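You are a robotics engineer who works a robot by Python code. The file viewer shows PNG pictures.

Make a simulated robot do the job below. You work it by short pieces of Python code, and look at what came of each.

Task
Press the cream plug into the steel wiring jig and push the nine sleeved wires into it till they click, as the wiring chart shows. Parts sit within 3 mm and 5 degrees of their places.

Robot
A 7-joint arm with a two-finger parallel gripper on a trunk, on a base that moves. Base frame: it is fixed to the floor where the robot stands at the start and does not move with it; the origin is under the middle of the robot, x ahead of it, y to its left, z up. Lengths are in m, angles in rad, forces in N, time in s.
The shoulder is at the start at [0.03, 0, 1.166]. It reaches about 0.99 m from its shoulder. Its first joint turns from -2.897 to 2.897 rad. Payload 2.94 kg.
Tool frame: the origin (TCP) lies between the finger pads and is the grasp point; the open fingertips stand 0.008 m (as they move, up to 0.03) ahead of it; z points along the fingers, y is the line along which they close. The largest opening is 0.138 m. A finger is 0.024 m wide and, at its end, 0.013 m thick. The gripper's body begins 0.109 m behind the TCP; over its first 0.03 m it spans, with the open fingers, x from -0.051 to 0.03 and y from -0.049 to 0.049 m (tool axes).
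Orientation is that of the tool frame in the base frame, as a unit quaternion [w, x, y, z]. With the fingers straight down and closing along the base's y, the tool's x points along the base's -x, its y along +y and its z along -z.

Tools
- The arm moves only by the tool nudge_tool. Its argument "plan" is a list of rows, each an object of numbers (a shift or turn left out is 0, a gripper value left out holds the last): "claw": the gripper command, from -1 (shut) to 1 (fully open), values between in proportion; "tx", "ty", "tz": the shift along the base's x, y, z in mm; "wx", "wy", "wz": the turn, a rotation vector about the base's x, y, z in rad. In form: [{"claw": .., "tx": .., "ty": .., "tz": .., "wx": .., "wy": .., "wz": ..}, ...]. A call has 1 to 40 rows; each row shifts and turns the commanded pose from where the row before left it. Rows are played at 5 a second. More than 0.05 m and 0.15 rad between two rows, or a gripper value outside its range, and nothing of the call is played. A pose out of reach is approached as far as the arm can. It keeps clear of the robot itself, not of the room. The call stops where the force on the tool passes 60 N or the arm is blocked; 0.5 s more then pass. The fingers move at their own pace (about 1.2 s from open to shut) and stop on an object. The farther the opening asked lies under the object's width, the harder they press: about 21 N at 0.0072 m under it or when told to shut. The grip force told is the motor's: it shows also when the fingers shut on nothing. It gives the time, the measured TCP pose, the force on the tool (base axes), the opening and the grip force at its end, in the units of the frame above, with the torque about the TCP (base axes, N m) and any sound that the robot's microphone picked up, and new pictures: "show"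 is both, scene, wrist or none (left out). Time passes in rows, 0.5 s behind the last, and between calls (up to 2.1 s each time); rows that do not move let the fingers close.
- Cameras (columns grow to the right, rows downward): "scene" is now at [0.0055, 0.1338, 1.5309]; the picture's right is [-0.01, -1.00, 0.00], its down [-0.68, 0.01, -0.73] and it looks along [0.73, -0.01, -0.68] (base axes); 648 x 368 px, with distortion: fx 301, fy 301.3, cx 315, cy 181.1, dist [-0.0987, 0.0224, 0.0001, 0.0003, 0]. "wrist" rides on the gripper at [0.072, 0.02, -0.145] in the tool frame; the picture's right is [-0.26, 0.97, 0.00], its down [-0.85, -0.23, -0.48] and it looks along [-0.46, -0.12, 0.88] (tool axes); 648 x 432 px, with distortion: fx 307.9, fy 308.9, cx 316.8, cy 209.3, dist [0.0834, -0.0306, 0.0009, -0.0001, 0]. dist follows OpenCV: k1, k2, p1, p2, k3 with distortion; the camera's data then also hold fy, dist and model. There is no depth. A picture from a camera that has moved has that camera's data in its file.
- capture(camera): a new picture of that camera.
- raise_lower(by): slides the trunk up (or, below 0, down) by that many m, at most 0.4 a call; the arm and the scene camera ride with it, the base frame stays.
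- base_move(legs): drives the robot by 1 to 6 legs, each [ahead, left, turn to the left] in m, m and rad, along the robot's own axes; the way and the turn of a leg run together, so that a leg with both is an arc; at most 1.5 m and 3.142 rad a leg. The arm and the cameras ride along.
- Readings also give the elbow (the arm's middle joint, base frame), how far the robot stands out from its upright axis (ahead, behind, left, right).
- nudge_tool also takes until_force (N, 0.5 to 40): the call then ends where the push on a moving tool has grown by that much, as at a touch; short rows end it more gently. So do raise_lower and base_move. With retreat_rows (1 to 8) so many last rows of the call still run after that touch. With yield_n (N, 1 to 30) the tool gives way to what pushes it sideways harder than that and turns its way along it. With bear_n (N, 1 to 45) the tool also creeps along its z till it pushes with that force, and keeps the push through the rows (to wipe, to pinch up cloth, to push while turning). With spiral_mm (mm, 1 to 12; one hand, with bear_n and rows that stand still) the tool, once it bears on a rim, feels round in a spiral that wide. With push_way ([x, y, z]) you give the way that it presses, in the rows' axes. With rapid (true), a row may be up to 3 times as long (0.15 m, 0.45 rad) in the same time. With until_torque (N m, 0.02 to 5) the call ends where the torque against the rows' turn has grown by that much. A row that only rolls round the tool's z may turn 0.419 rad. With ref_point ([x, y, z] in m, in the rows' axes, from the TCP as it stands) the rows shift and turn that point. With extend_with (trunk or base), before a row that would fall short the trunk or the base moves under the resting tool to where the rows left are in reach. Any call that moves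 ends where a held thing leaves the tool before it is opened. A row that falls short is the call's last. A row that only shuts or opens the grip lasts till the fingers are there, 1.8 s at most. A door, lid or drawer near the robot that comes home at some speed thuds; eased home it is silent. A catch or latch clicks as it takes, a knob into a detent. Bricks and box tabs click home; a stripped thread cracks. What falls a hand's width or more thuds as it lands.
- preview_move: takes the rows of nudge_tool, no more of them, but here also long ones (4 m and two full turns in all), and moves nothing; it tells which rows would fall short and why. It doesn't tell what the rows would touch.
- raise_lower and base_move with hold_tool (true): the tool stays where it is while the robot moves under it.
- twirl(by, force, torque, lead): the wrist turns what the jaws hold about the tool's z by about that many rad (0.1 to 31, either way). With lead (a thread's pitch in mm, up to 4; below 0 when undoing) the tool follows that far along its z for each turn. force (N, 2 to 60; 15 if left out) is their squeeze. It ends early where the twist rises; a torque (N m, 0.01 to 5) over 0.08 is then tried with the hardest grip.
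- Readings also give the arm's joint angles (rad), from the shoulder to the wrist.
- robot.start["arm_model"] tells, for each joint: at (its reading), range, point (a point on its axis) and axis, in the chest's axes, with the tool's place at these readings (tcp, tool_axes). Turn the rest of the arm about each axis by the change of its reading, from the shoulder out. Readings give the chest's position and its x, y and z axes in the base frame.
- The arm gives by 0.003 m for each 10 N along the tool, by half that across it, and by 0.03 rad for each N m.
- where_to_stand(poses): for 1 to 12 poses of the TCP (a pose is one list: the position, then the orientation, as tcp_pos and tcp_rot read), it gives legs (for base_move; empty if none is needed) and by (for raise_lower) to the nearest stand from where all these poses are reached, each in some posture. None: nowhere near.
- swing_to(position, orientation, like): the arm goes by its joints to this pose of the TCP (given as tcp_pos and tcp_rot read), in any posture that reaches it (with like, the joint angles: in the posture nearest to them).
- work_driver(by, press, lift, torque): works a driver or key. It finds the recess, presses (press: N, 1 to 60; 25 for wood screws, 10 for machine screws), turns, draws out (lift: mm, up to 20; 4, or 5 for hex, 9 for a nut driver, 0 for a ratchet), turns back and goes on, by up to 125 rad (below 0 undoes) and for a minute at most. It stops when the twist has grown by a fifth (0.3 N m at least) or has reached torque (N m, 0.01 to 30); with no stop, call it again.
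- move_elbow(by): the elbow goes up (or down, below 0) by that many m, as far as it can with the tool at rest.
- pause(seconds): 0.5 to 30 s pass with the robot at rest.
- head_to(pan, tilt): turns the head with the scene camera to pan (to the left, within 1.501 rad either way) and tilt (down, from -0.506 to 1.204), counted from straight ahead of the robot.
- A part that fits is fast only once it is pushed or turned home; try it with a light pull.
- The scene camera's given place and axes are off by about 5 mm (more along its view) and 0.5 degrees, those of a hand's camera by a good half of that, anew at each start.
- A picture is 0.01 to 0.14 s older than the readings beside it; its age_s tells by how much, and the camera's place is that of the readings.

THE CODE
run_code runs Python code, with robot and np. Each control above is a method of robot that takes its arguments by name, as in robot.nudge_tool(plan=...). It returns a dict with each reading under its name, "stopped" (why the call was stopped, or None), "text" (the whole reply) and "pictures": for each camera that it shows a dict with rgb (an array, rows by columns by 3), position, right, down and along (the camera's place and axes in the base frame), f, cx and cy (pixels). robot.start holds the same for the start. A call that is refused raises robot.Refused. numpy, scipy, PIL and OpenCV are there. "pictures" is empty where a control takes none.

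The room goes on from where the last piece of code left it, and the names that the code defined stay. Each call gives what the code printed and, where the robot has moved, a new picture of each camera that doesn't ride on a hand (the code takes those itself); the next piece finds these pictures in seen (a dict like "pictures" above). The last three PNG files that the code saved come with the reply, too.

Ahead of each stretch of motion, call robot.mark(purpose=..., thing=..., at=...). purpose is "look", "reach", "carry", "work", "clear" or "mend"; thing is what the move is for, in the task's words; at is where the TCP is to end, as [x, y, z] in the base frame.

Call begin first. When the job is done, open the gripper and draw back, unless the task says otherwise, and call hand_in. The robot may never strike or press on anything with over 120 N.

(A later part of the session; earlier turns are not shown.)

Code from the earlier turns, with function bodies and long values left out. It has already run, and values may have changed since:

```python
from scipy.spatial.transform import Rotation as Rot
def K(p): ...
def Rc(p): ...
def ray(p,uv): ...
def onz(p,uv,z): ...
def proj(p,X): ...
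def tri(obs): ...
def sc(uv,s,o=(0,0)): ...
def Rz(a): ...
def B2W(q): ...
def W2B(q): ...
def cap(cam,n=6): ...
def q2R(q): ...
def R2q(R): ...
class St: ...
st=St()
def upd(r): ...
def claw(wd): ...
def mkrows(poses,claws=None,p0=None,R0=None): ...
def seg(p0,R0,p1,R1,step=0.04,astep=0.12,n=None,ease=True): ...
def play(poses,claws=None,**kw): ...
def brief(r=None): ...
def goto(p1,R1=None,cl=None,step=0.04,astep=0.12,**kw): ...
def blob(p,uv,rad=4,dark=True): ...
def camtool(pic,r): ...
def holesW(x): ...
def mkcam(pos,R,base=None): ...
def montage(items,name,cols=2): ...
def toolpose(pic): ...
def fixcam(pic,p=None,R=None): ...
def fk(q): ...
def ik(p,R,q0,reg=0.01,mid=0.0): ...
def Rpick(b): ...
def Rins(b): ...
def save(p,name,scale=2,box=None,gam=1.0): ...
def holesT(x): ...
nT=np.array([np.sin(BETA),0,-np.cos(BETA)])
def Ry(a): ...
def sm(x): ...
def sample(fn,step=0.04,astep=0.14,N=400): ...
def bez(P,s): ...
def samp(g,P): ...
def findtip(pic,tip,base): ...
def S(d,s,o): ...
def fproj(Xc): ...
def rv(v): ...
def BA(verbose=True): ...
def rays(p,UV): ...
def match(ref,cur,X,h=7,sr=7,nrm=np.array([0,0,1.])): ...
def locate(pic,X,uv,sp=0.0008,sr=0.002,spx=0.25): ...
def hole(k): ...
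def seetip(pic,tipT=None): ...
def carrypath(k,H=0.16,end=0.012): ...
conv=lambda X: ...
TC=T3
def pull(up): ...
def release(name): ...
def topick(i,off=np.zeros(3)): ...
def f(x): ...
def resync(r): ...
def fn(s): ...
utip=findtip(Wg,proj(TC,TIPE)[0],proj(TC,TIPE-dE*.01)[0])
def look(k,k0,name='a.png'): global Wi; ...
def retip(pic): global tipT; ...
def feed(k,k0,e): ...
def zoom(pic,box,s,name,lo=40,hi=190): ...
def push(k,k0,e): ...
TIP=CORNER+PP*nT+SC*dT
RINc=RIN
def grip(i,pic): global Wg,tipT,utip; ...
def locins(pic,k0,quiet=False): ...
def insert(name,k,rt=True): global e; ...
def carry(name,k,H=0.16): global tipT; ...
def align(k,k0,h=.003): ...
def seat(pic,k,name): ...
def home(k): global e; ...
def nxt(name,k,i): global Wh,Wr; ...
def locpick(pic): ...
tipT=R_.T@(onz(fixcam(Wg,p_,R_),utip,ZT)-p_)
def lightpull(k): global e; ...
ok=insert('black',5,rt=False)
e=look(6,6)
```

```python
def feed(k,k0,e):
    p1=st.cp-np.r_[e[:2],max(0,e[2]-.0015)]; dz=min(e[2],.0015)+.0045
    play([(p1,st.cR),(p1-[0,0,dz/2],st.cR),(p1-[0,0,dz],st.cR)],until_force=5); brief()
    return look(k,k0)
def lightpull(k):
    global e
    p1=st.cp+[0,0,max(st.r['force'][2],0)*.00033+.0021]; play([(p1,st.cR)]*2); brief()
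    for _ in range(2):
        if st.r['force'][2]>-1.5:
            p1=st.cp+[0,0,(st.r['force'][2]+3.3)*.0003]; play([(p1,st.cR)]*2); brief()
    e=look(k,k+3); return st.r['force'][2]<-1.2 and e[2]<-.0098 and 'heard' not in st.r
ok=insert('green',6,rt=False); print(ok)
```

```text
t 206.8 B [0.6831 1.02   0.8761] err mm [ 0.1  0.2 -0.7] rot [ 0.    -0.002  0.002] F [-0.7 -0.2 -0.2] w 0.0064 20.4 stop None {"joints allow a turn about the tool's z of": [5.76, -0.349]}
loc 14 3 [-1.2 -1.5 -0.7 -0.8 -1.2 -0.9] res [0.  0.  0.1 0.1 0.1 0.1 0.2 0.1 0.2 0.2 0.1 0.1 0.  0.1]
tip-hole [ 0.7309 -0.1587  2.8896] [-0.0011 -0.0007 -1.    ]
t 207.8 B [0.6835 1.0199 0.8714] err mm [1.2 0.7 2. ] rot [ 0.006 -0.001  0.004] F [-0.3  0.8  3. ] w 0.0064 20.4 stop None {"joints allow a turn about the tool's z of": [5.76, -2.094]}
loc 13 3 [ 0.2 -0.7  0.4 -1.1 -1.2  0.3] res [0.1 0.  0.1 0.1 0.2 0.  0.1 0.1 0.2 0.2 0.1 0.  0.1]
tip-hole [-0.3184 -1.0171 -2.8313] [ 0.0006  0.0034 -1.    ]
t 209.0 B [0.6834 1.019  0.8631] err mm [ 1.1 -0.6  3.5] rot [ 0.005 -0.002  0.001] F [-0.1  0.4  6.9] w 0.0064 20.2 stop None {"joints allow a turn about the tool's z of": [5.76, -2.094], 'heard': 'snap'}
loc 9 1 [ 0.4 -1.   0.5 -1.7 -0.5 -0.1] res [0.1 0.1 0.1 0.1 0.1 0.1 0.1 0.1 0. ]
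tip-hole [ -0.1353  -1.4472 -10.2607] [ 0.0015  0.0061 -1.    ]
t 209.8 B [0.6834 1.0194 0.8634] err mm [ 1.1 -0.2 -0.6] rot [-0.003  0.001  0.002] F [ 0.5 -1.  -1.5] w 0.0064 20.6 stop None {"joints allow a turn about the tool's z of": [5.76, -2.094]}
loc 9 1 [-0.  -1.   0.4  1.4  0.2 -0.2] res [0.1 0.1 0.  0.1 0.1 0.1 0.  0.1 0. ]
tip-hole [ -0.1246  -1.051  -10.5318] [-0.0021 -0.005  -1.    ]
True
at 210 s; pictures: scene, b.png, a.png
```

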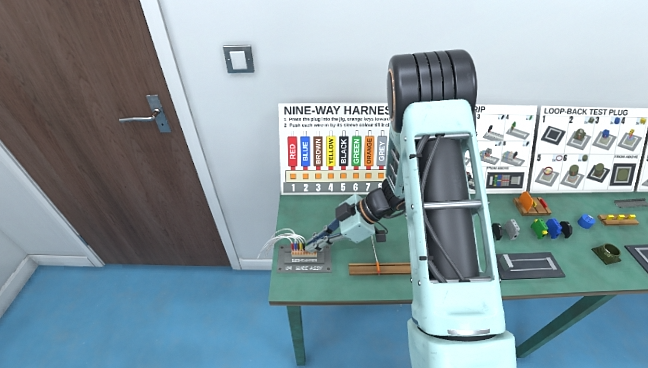

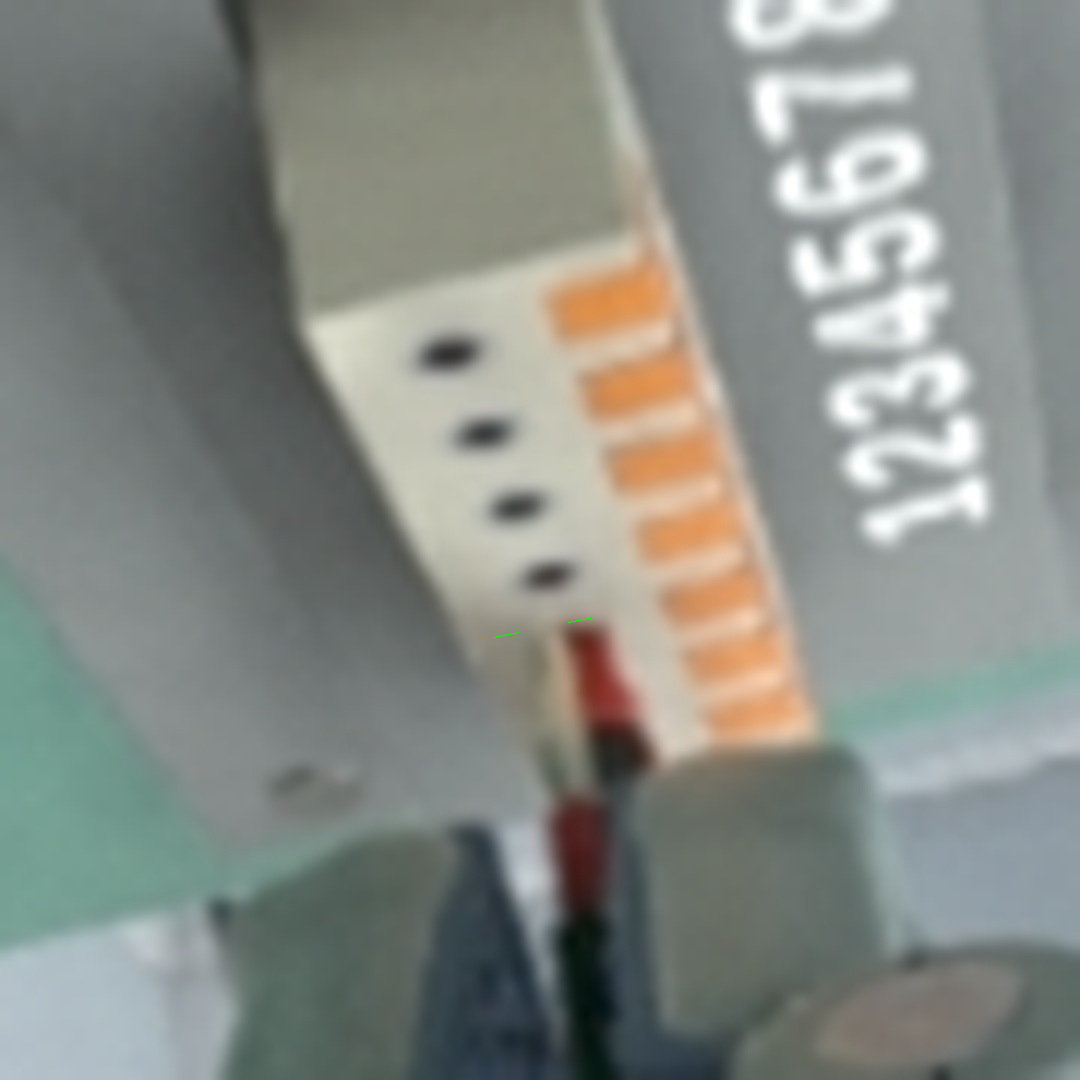

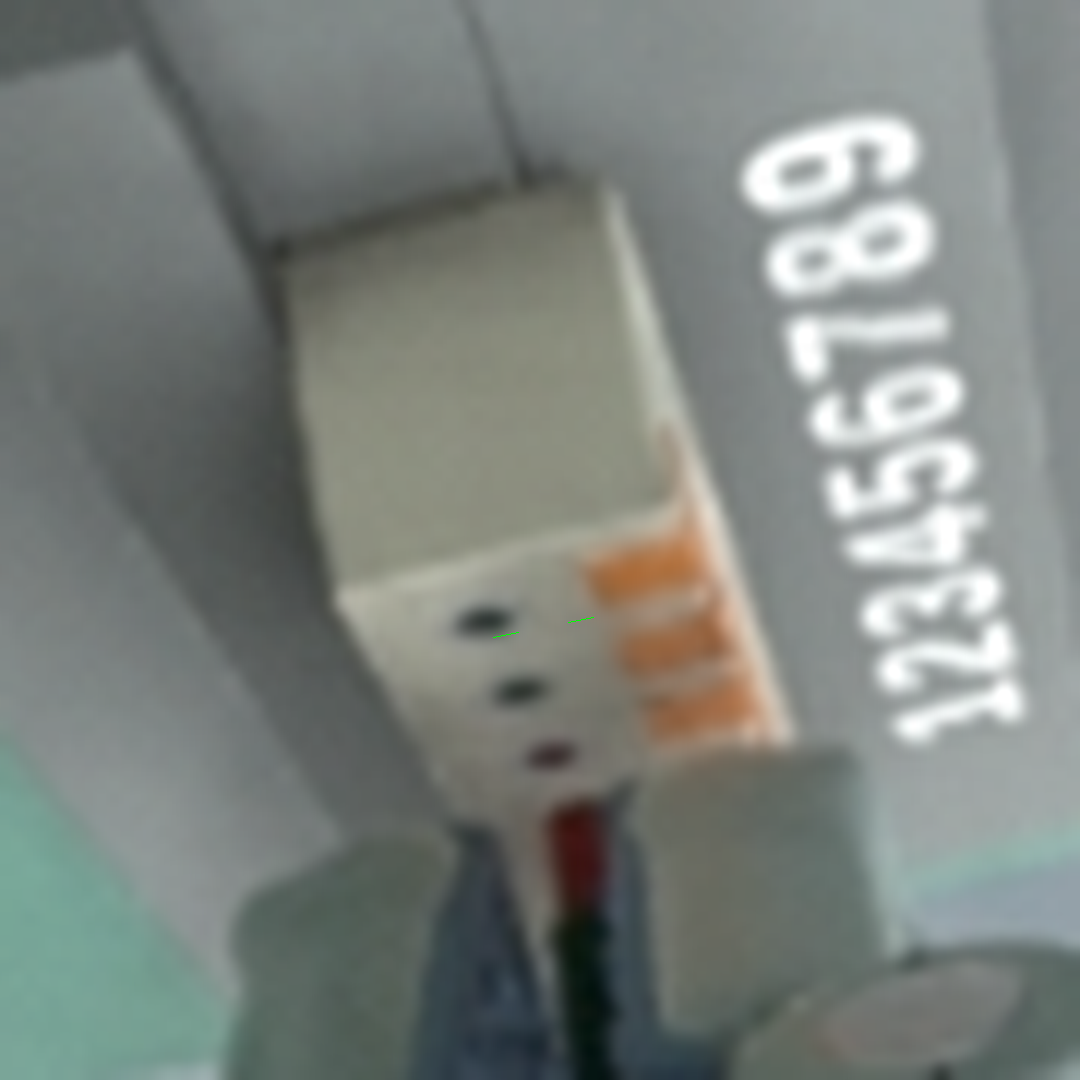

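```python
nxt('green',6,2)
```

```text
t 211.2 B [0.6815 1.0013 0.8758] err mm [-0.8 -0.7 -0.2] rot [ 0.004 -0.008  0.001] F [-1.2  0.8 -0.1] w 0.0179 0.0 stop None {"joints allow a turn about the tool's z of": [5.76, -2.094]}
loc 12 3 [-0.7  0.1 -1.  -1.7  0.1  0.9] res [0.1 0.  0.1 0.1 0.  0.1 0.1 0.2 0.2 0.1 0.  0. ]
t 215.2 B [0.668  0.846  0.8502] err mm [-0.  -3.1  1.6] rot [ 0.004 -0.001 -0.   ] F [-0.3  0.1 -0.6] w 0.0179 0.1 stop None {"joints allow a turn about the tool's z of": [3.665, -3.491]}
[-0.335, 1.381, -0.794, 1.112, 0.621, 1.716, -0.436]
loc ['t2', 't6', 'e6', 't7', 'e7', 'rL0', 'rL3', 'rR0', 'rR3', 'sFR', 'sR', 'pFR', 'pR'] [-0.3 -1.3 -0.  -0.1 -0.9  0.3] res [0.1 0.1 0.2 0.  0.1 0.2 0.3 0.3 0.1 0.3 0.1 0.1 0.4]
wire moved [-0.0093  0.0341  0.    ]
t 216.6 B [0.6555 0.8495 0.8326] err mm [ 1.1 -0.6  0. ] rot [ 0.007 -0.    -0.   ] F [-1.4  0.5  0.9] w 0.0179 0.1 stop None {"joints allow a turn about the tool's z of": [3.665, -3.491]}
loc ['t2', 't6', 'e6', 't7', 'e7', 'rL0', 'rL3', 'rR0', 'rR3', 'sFR', 'pFR', 'pR'] [ 0.9  0.4 -0.4  0.  -1.1  2. ] res [0.2 0.  0.2 0.3 0.3 0.1 0.4 0.6 0.2 0.5 0.2 0.1]
tip err [-1.5054 -0.5222  1.8912]
t 217.2 B [0.6543 0.8482 0.8338] err mm [ 1.2 -1.4 -0.5] rot [-0.004 -0.001 -0.   ] F [-0.2  0.6  0.1] w 0.0059 20.2 stop None {"joints allow a turn about the tool's z of": [3.665, -3.491]}
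loc ['t6', 'e6', 't7', 'e7', 'rL0', 'rL3', 'rR0', 'rR3', 'sFR', 'pFR', 'pR'] [-0.8 -0.2 -0.4 -0.3 -0.5  1.9] res [0.1 0.1 0.2 0.1 0.2 0.3 0.2 0.1 0.5 0.1 0.1]
grip: along, side, deeper [-0.33  0.04  0.56] [309.1175 151.2432]
at 217 s; pictures: scene, a.png, b.png, c.png
```

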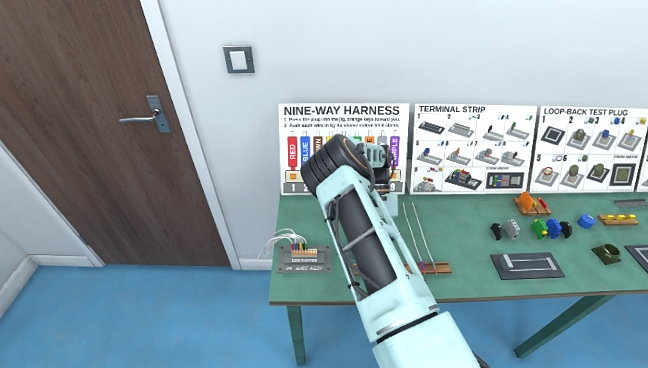

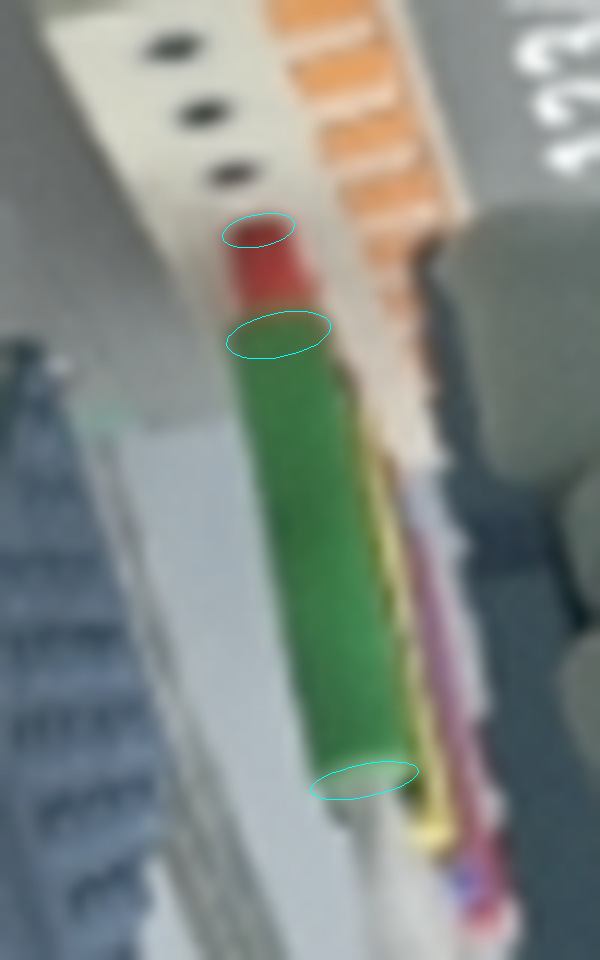

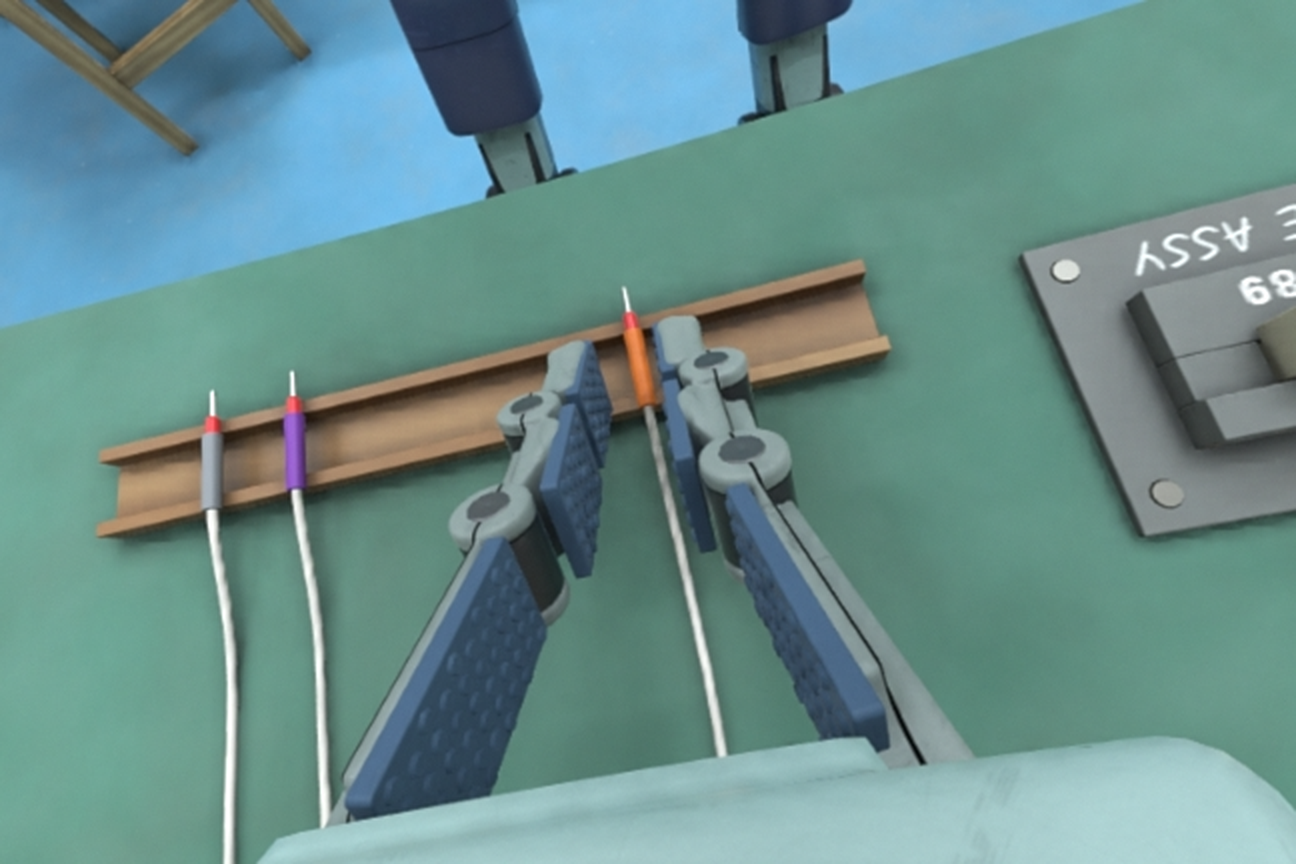

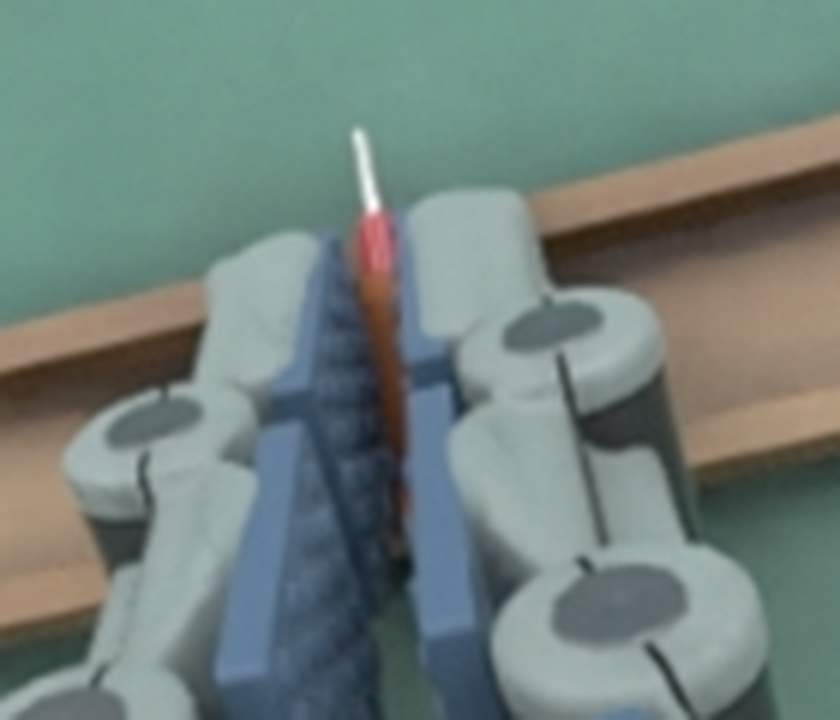

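```python
def carry(name,k,H=0.16,off=(.0007,-.0005,.010)):
    global tipT
    tipT=tipT+[0,.00018,0]
    robot.mark(purpose='carry',thing=name+' wire',at=list(hole(k)-RINc@tipT))
    a=st.cp+st.cR@tipT; b=hole(k)+B2W(off); Ra=st.cR.copy(); Re=RINc; wv=Rot.from_matrix(Re@Ra.T).as_rotvec()
    def fn(s):
        R=rv(wv*sm((s-.04)/.86))@Ra
        return bez([a,a+[0,0,H*1.35],b+B2W([0,-.05,H*.95]),b+B2W([0,-.012,.02]),b],s)-R@tipT,R
    ps,tt=sample(fn,step=.03,astep=.115); t=robot.preview_move(plan=mkrows(ps))['text']; assert t.startswith('every row'),t
    play(ps+[ps[-1]]); brief(); print(st.r['joint angles'])
    assert not st.r['stopped']
carry('orange',7); e=look(7,7); save(cap('scene',1),'b.png',5,(230,170,460,310))
```

```text
t 222.7 B [0.6831 1.0113 0.8837] err mm [-0.1 -0.7  0.3] rot [ 0.    -0.002  0.002] F [ 0.  -0.1  0.4] w 0.0059 20.0 stop None {"joints allow a turn about the tool's z of": [5.76, -0.349]}
[-0.089, 0.848, -0.271, 1.925, 1.264, 1.061, -2.717]
loc 15 3 [-0.5  0.6  0.3  1.3 -0.6 -2.3] res [0.1 0.1 0.  0.1 0.  0.1 0.1 0.1 0.3 0.3 0.1 0.  0.1 0.  0. ]
tip-hole [-0.354  -2.1523 11.3757] [ 0.0002 -0.0004 -1.    ]
at 223 s; pictures: scene, a.png, b.png
```

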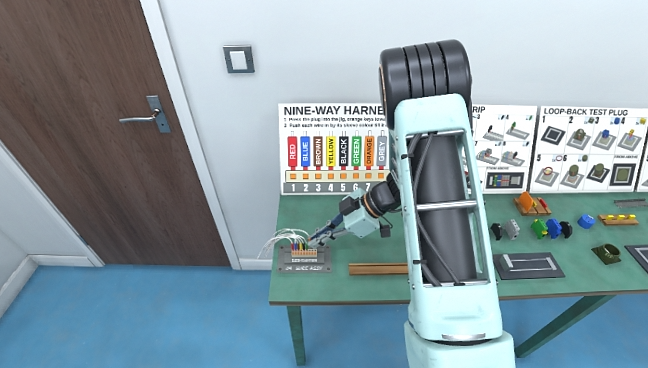

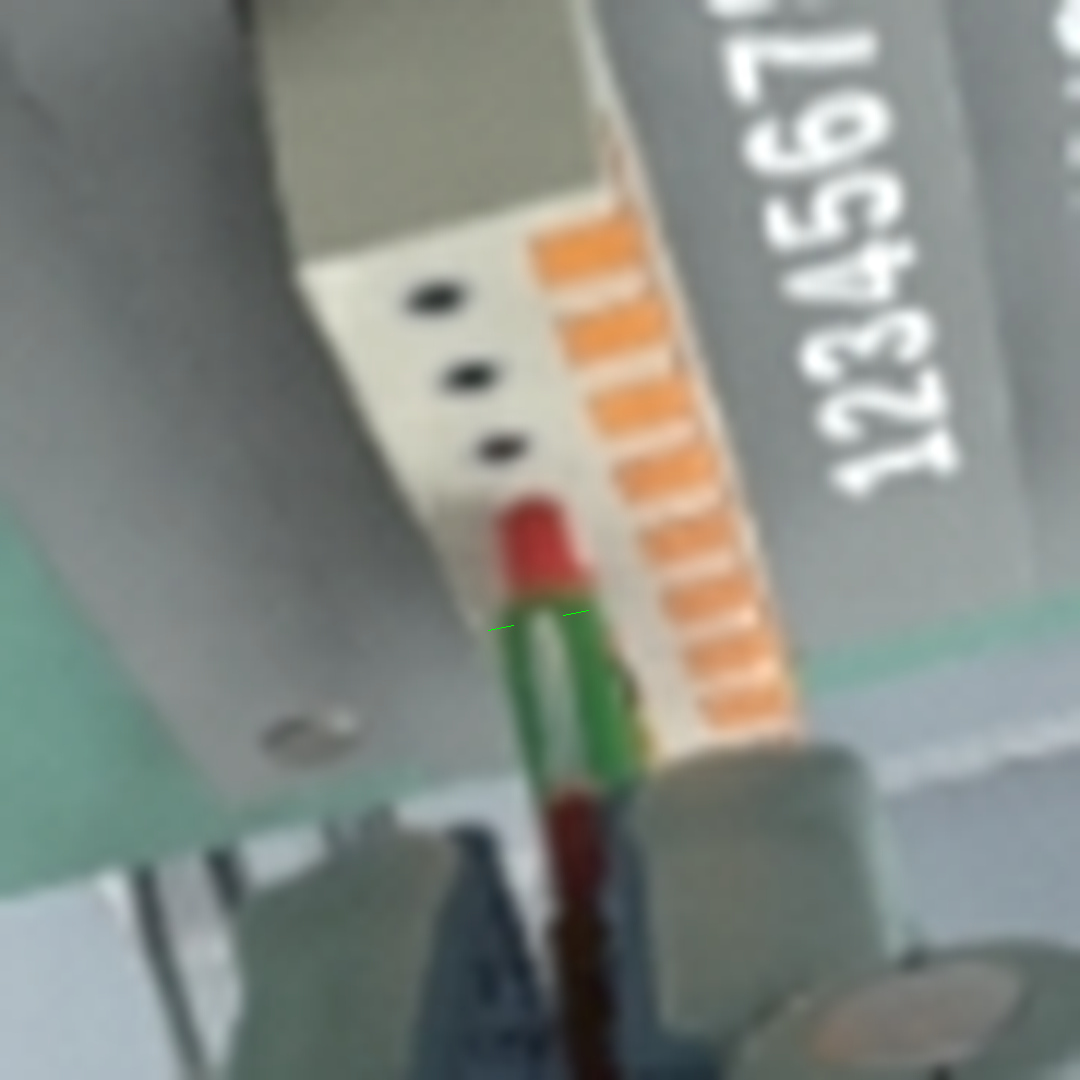

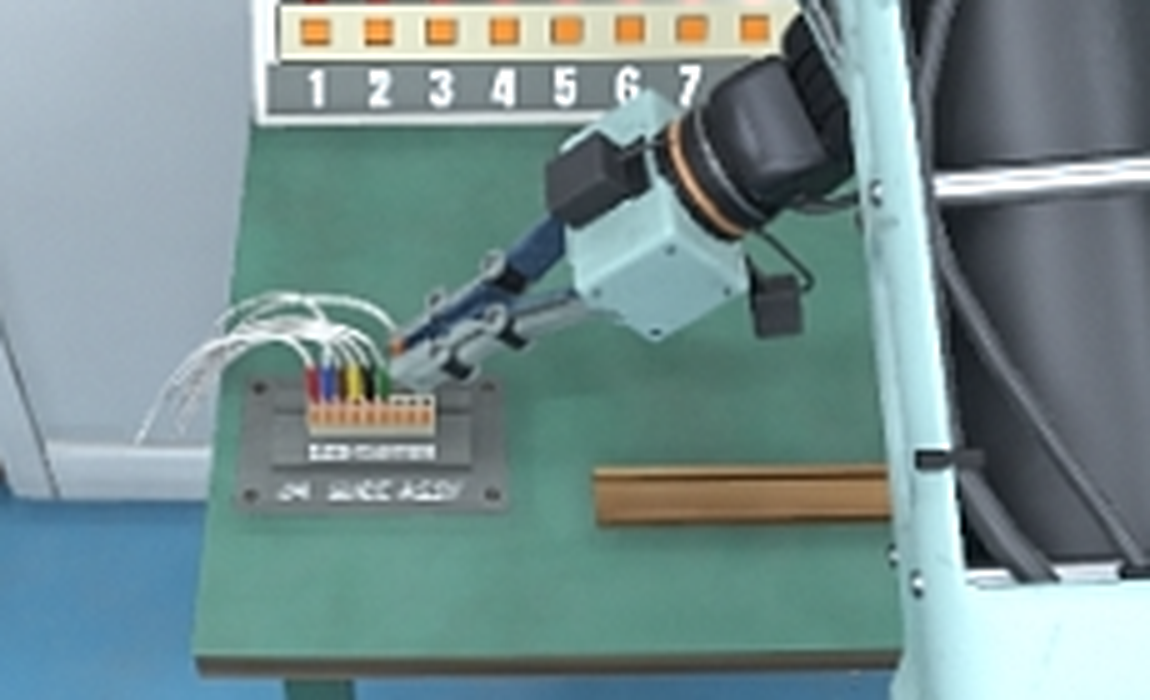

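```python
ok=insert('orange',7,rt=False); print(ok)
```

```text
t 223.9 B [0.6838 1.0119 0.8756] err mm [ 0.4 -1.4  0.6] rot [-0.     0.001  0.003] F [ 0.3 -0.4  0. ] w 0.0059 20.1 stop None {"joints allow a turn about the tool's z of": [5.76, -2.094]}
loc 13 2 [-0.  -0.3 -0.5 -0.6 -0.5 -1.6] res [0.  0.1 0.  0.1 0.  0.1 0.1 0.1 0.3 0.1 0.2 0.  0. ]
tip-hole [ 1.3428 -0.5217  2.1   ] [ 0.0005  0.0006 -1.    ]
t 224.9 B [0.6827 1.0117 0.87  ] err mm [ 0.7 -1.3  1.6] rot [ 0.006 -0.004  0.   ] F [ 0.1 -0.   2.7] w 0.0059 19.9 stop None {"joints allow a turn about the tool's z of": [5.76, -2.094]}
loc 12 2 [-1.  -0.1 -0.1 -1.  -0.   1.1] res [0.1 0.  0.  0.1 0.  0.  0.1 0.2 0.2 0.2 0.1 0.1]
tip-hole [-0.5159 -0.7637 -3.7376] [ 0.0038  0.0039 -1.    ]
t 227.1 B [0.682  1.0118 0.8623] err mm [-0.  -1.6  2.8] rot [ 0.01  -0.003  0.004] F [ 0.3 -0.2  6.8] w 0.0059 20.0 stop None {"joints allow a turn about the tool's z of": [5.76, -2.094], 'heard': 'snap'}
loc 8 0 [-0.1 -1.  -0.9 -0.2 -0.4 -1.1] res [0.1 0.1 0.  0.1 0.1 0.2 0.2 0.1]
tip-hole [ -0.4583  -0.8707 -10.8003] [ 0.005   0.0086 -1.    ]
t 227.5 B [0.682  1.0123 0.8626] err mm [-0.  -1.1 -1.3] rot [-0.002 -0.001  0.004] F [ 1.8 -1.1 -1.8] w 0.0059 19.8 stop None {"joints allow a turn about the tool's z of": [5.76, -2.094]}
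loc 7 0 [-0.3 -1.3 -0.7  0.6 -0.7 -1.1] res [0.1 0.1 0.  0.1 0.1 0.2 0.2]
tip-hole [ -0.4392  -0.5456 -10.9585] [ 0.0011 -0.0026 -1.    ]
True
at 228 s; pictures: scene, b.png, a.png
```

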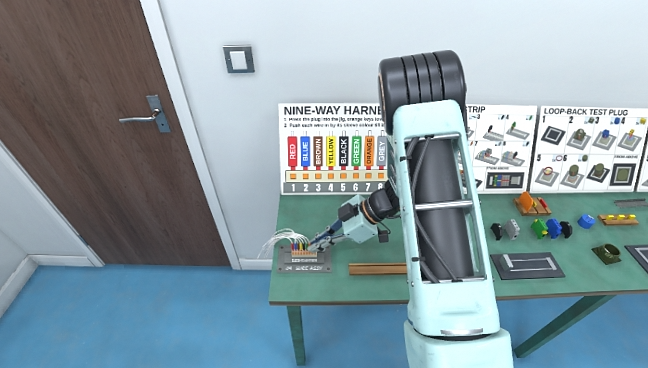

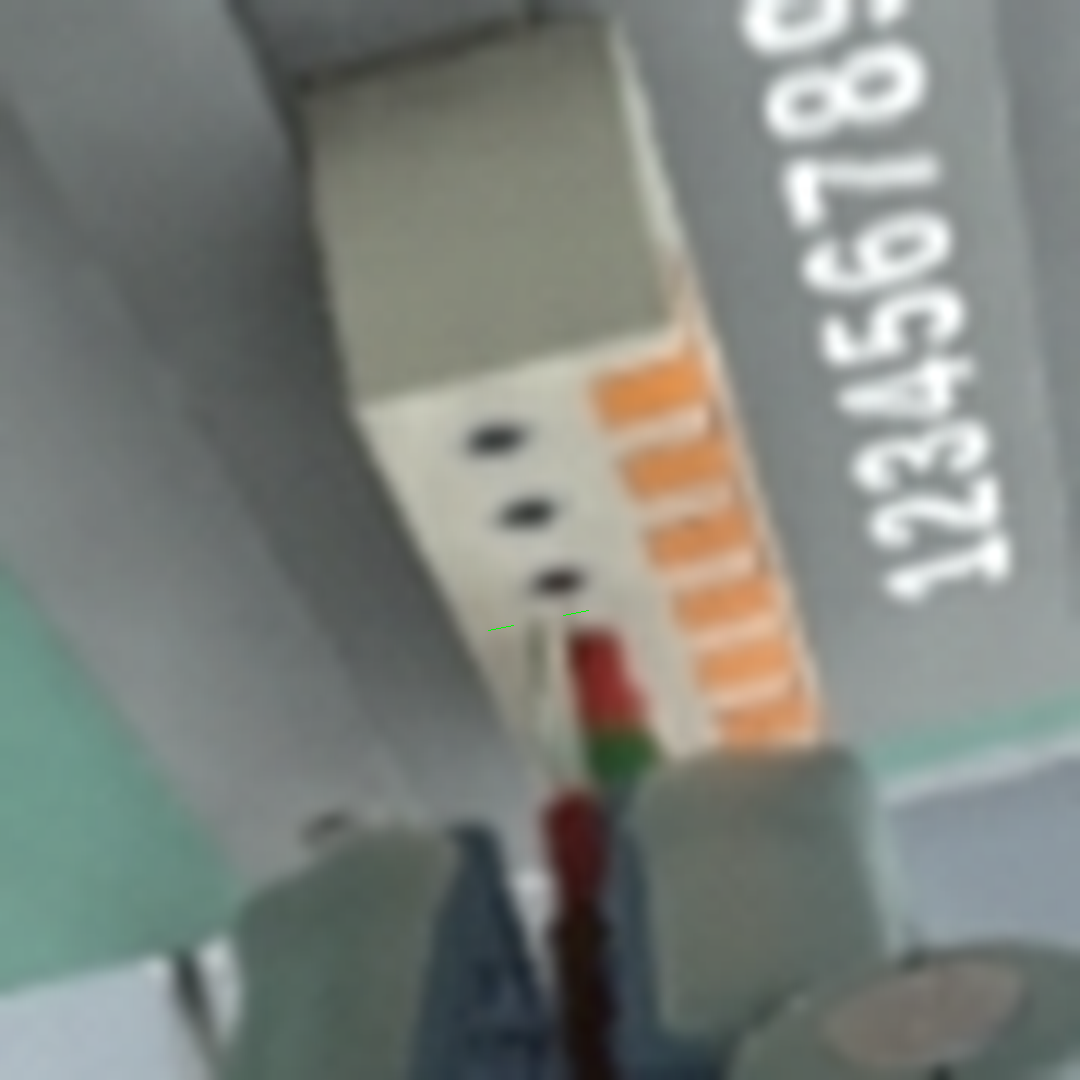

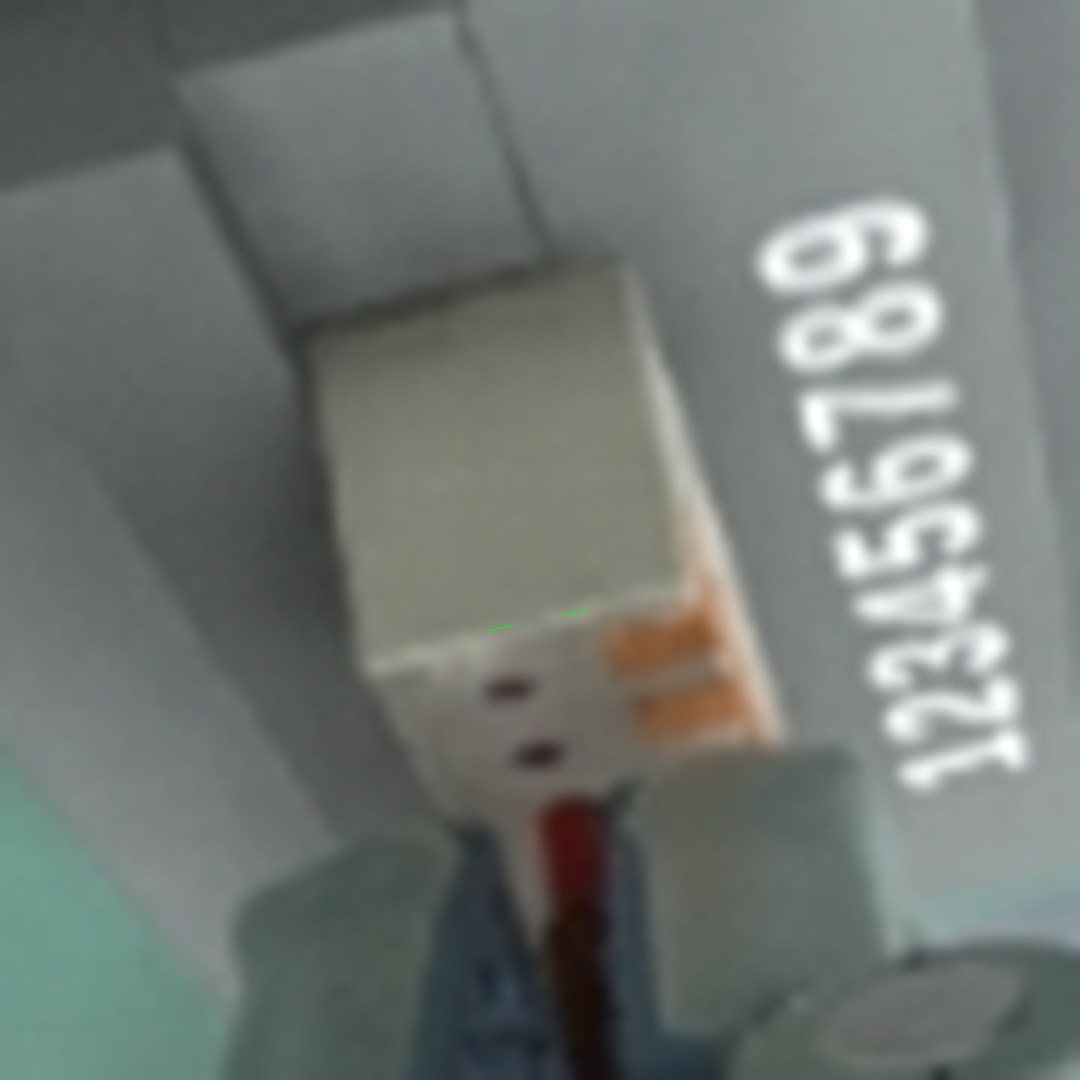

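```python
nxt('orange',7,7)
```

```text
t 229.0 B [0.6808 0.9946 0.8785] err mm [-1.3 -1.3  2.6] rot [-0.004 -0.003  0.   ] F [ 0.4  0.6 -0.4] w 0.0178 0.1 stop None {"joints allow a turn about the tool's z of": [5.76, -2.094]}
loc 10 2 [ 0.2  0.1 -0.3 -0.2 -0.7 -0.2] res [0.1 0.1 0.1 0.  0.1 0.1 0.2 0.2 0.1 0. ]
t 232.9 B [0.6679 0.6919 0.848 ] err mm [-0.1 -2.9 -0.6] rot [0.005 0.001 0.004] F [-0.7 -0.4  0.5] w 0.0178 0.1 stop None {"joints allow a turn about the tool's z of": [3.84, -2.793]}
[-0.079, 1.492, -0.934, 0.929, 0.604, 1.758, -0.644]
loc ['t6', 't7', 'rR0'] [-1.  -0.3 -0.7 -0.2  0.   0.3] res [0.2 0.4 0.1]
wire moved [ 0.2707 -0.0554  0.    ]
t 234.3 B [0.6555 0.6945 0.8324] err mm [ 1.5 -0.9 -2.1] rot [0.007 0.002 0.005] F [ 0.1 -0.8  0.3] w 0.0178 0.0 stop None {"joints allow a turn about the tool's z of": [3.84, -2.967]}
loc ['t6', 't7', 'rR0'] [-1.5  0.5 -0.5  0.4 -0.1  0.8] res [0.1 0.1 0.1]
tip err [-0.152  -0.4321 -0.321 ]
t 234.9 B [0.6545 0.6929 0.8345] err mm [ 0.7 -2.2  0.2] rot [-0.001  0.002  0.006] F [-0.7 -0.1  0.5] w 0.0058 19.8 stop None {"joints allow a turn about the tool's z of": [3.84, -2.967]}
loc ['t6', 'rR0'] [ 0.4  0.6 -0.6  0.2 -0.2 -0. ] res [0.  0.1]
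grip: along, side, deeper [ 0.62  0.05 -0.46] [309.1939 150.6164]
at 235 s; pictures: scene, a.png, b.png, c.png
```

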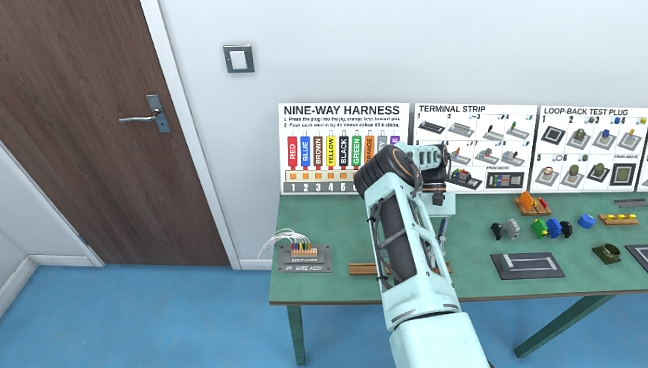

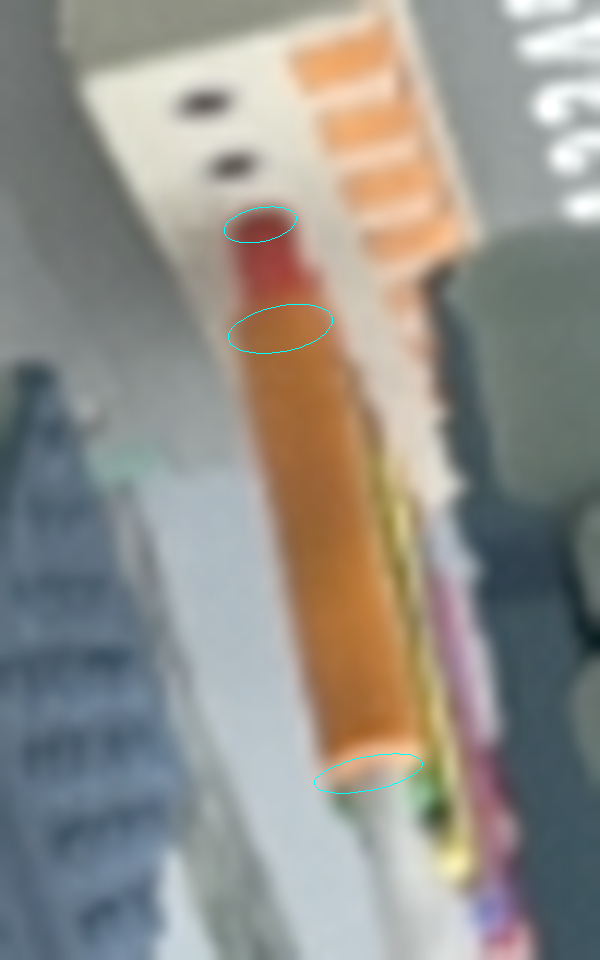

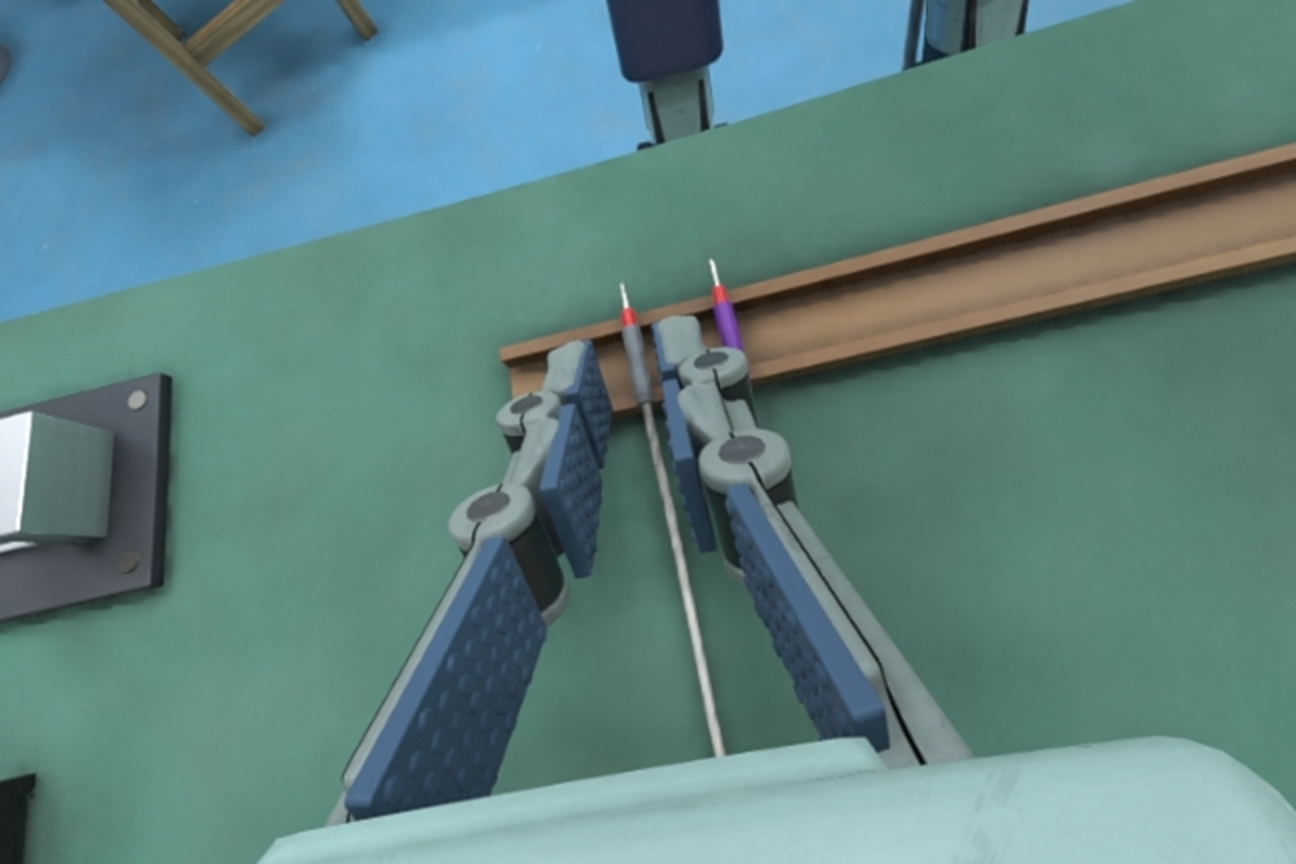

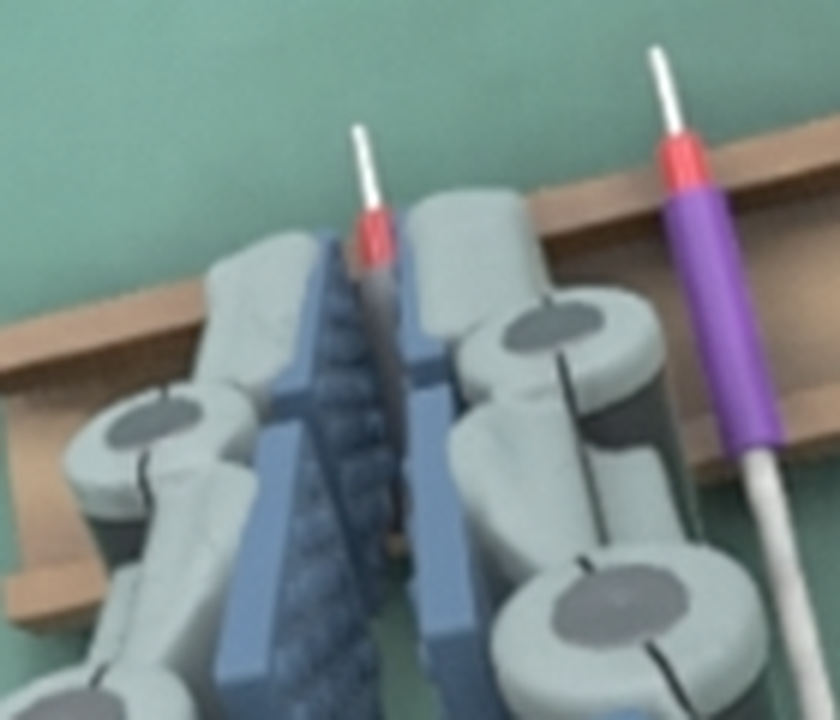

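```python
def setdepth(dd):
    global tipT
    o_,d_=ray(TC,utip); tipT=o_+d_*((TIP-o_)@nT+dd)/(d_@nT)
setdepth(-.00015)
carry('grey',8); e=look(8,8); save(cap('scene',1),'b.png',5,(230,170,460,310))
```

```text
t 240.4 B [0.6831 1.0021 0.8842] err mm [-0.1 -1.6  0. ] rot [ 0.003 -0.006  0.002] F [ 0.4 -0.1  0.1] w 0.0058 20.2 stop None {"joints allow a turn about the tool's z of": [5.76, -2.094]}
[-0.141, 0.864, -0.36, 1.927, 1.304, 1.124, -2.751]
loc 13 2 [-0.7  0.3 -0.2 -0.1 -0.2 -1.1] res [0.  0.1 0.  0.1 0.  0.1 0.1 0.1 0.3 0.3 0.1 0.1 0. ]
tip-hole [ 0.0769 -2.402  10.758 ] [ 0.007   0.0022 -1.    ]
at 241 s; pictures: scene, a.png, b.png
```

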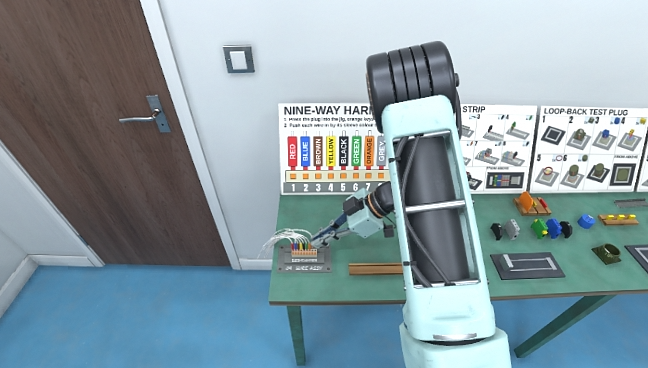

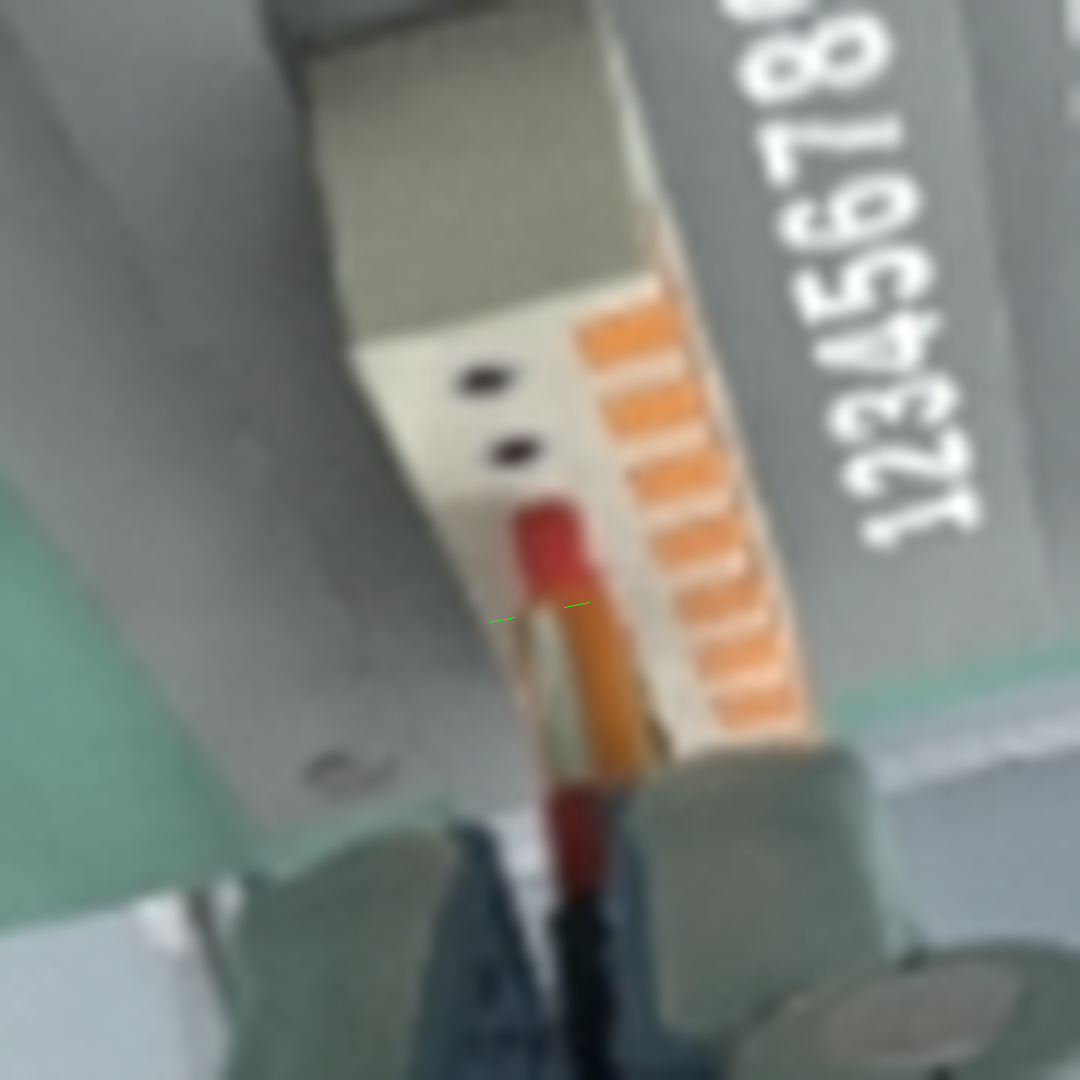

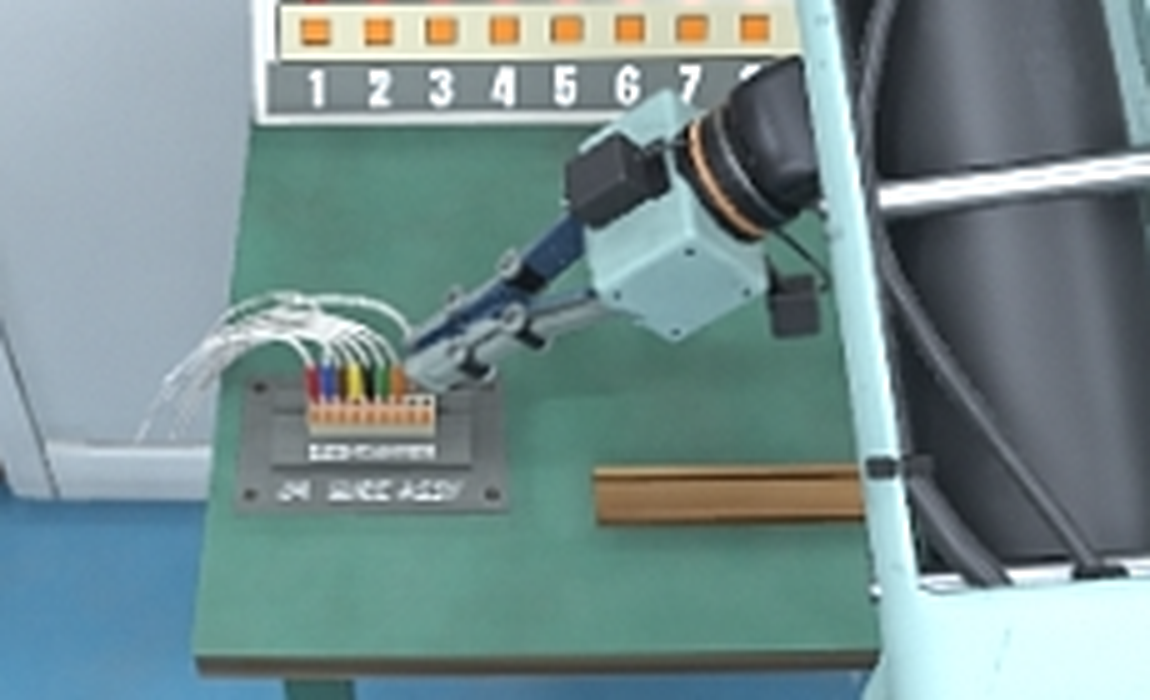

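```python
AIM=B2W([0,-.001,0]); ok=insert('grey',8,rt=False); print(ok)
```

```text
t 241.4 B [0.6817 1.0038 0.8772] err mm [-1.3 -1.2  0.8] rot [ 0.006 -0.005  0.002] F [ 0.8  0.6 -0.7] w 0.0058 19.9 stop None {"joints allow a turn about the tool's z of": [5.76, -2.094]}
loc 11 1 [-0.7 -0.1 -0.5 -0.8 -0.3 -0.4] res [0.  0.  0.  0.1 0.1 0.1 0.2 0.2 0.3 0.3 0. ]
tip-hole [-0.2736 -1.1087  2.8292] [ 0.0065  0.0026 -1.    ]
t 242.4 B [0.6836 1.0042 0.87  ] err mm [ 0.3 -0.9  0.9] rot [ 0.008 -0.007  0.004] F [-1.8 -1.1  3.5] w 0.0058 20.0 stop None {"joints allow a turn about the tool's z of": [5.76, -0.175]}
loc 8 1 [ 1.  -0.4  0.1 -1.1 -0.7 -0.1] res [0.1 0.1 0.1 0.1 0.  0.1 0.4 0. ]
tip-hole [ 0.4545 -0.5593 -4.1392] [ 0.0069  0.0038 -1.    ]
t 244.2 B [0.6827 1.0034 0.8629] err mm [-0.5 -2.1  2.3] rot [ 0.007 -0.006  0.002] F [-2.1 -0.5  6.4] w 0.0058 20.7 stop None {"joints allow a turn about the tool's z of": [5.76, -0.175], 'heard': 'snap'}
loc 7 0 [ 0.   0.1  0.5  0.3 -0.4 -0.5] res [0.1 0.1 0.  0.  0.1 0.1 0.1]
tip-hole [  0.4235  -0.7892 -10.548 ] [ 0.0069  0.0096 -0.9999]
t 244.6 B [0.6827 1.0036 0.8631] err mm [-0.6 -1.9 -1.7] rot [ 0.002 -0.008  0.003] F [ 0.8  1.3 -0.8] w 0.0058 20.7 stop None {"joints allow a turn about the tool's z of": [5.76, -0.175]}
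t 245.1 B [0.6826 1.0038 0.8633] err mm [-0.7 -1.7 -2.3] rot [-0.002 -0.005  0.002] F [-0.3  0.3 -6. ] w 0.0058 19.7 stop None {"joints allow a turn about the tool's z of": [5.76, -0.175]}
loc 7 0 [-0.8 -0.5 -0.7  0.2 -0.2 -0.6] res [0.1 0.  0.1 0.1 0.1 0.1 0.2]
tip-hole [  0.1278  -0.1168 -10.8695] [ 0.0055 -0.0014 -1.    ]
True
at 245 s; pictures: scene, b.png, a.png
```

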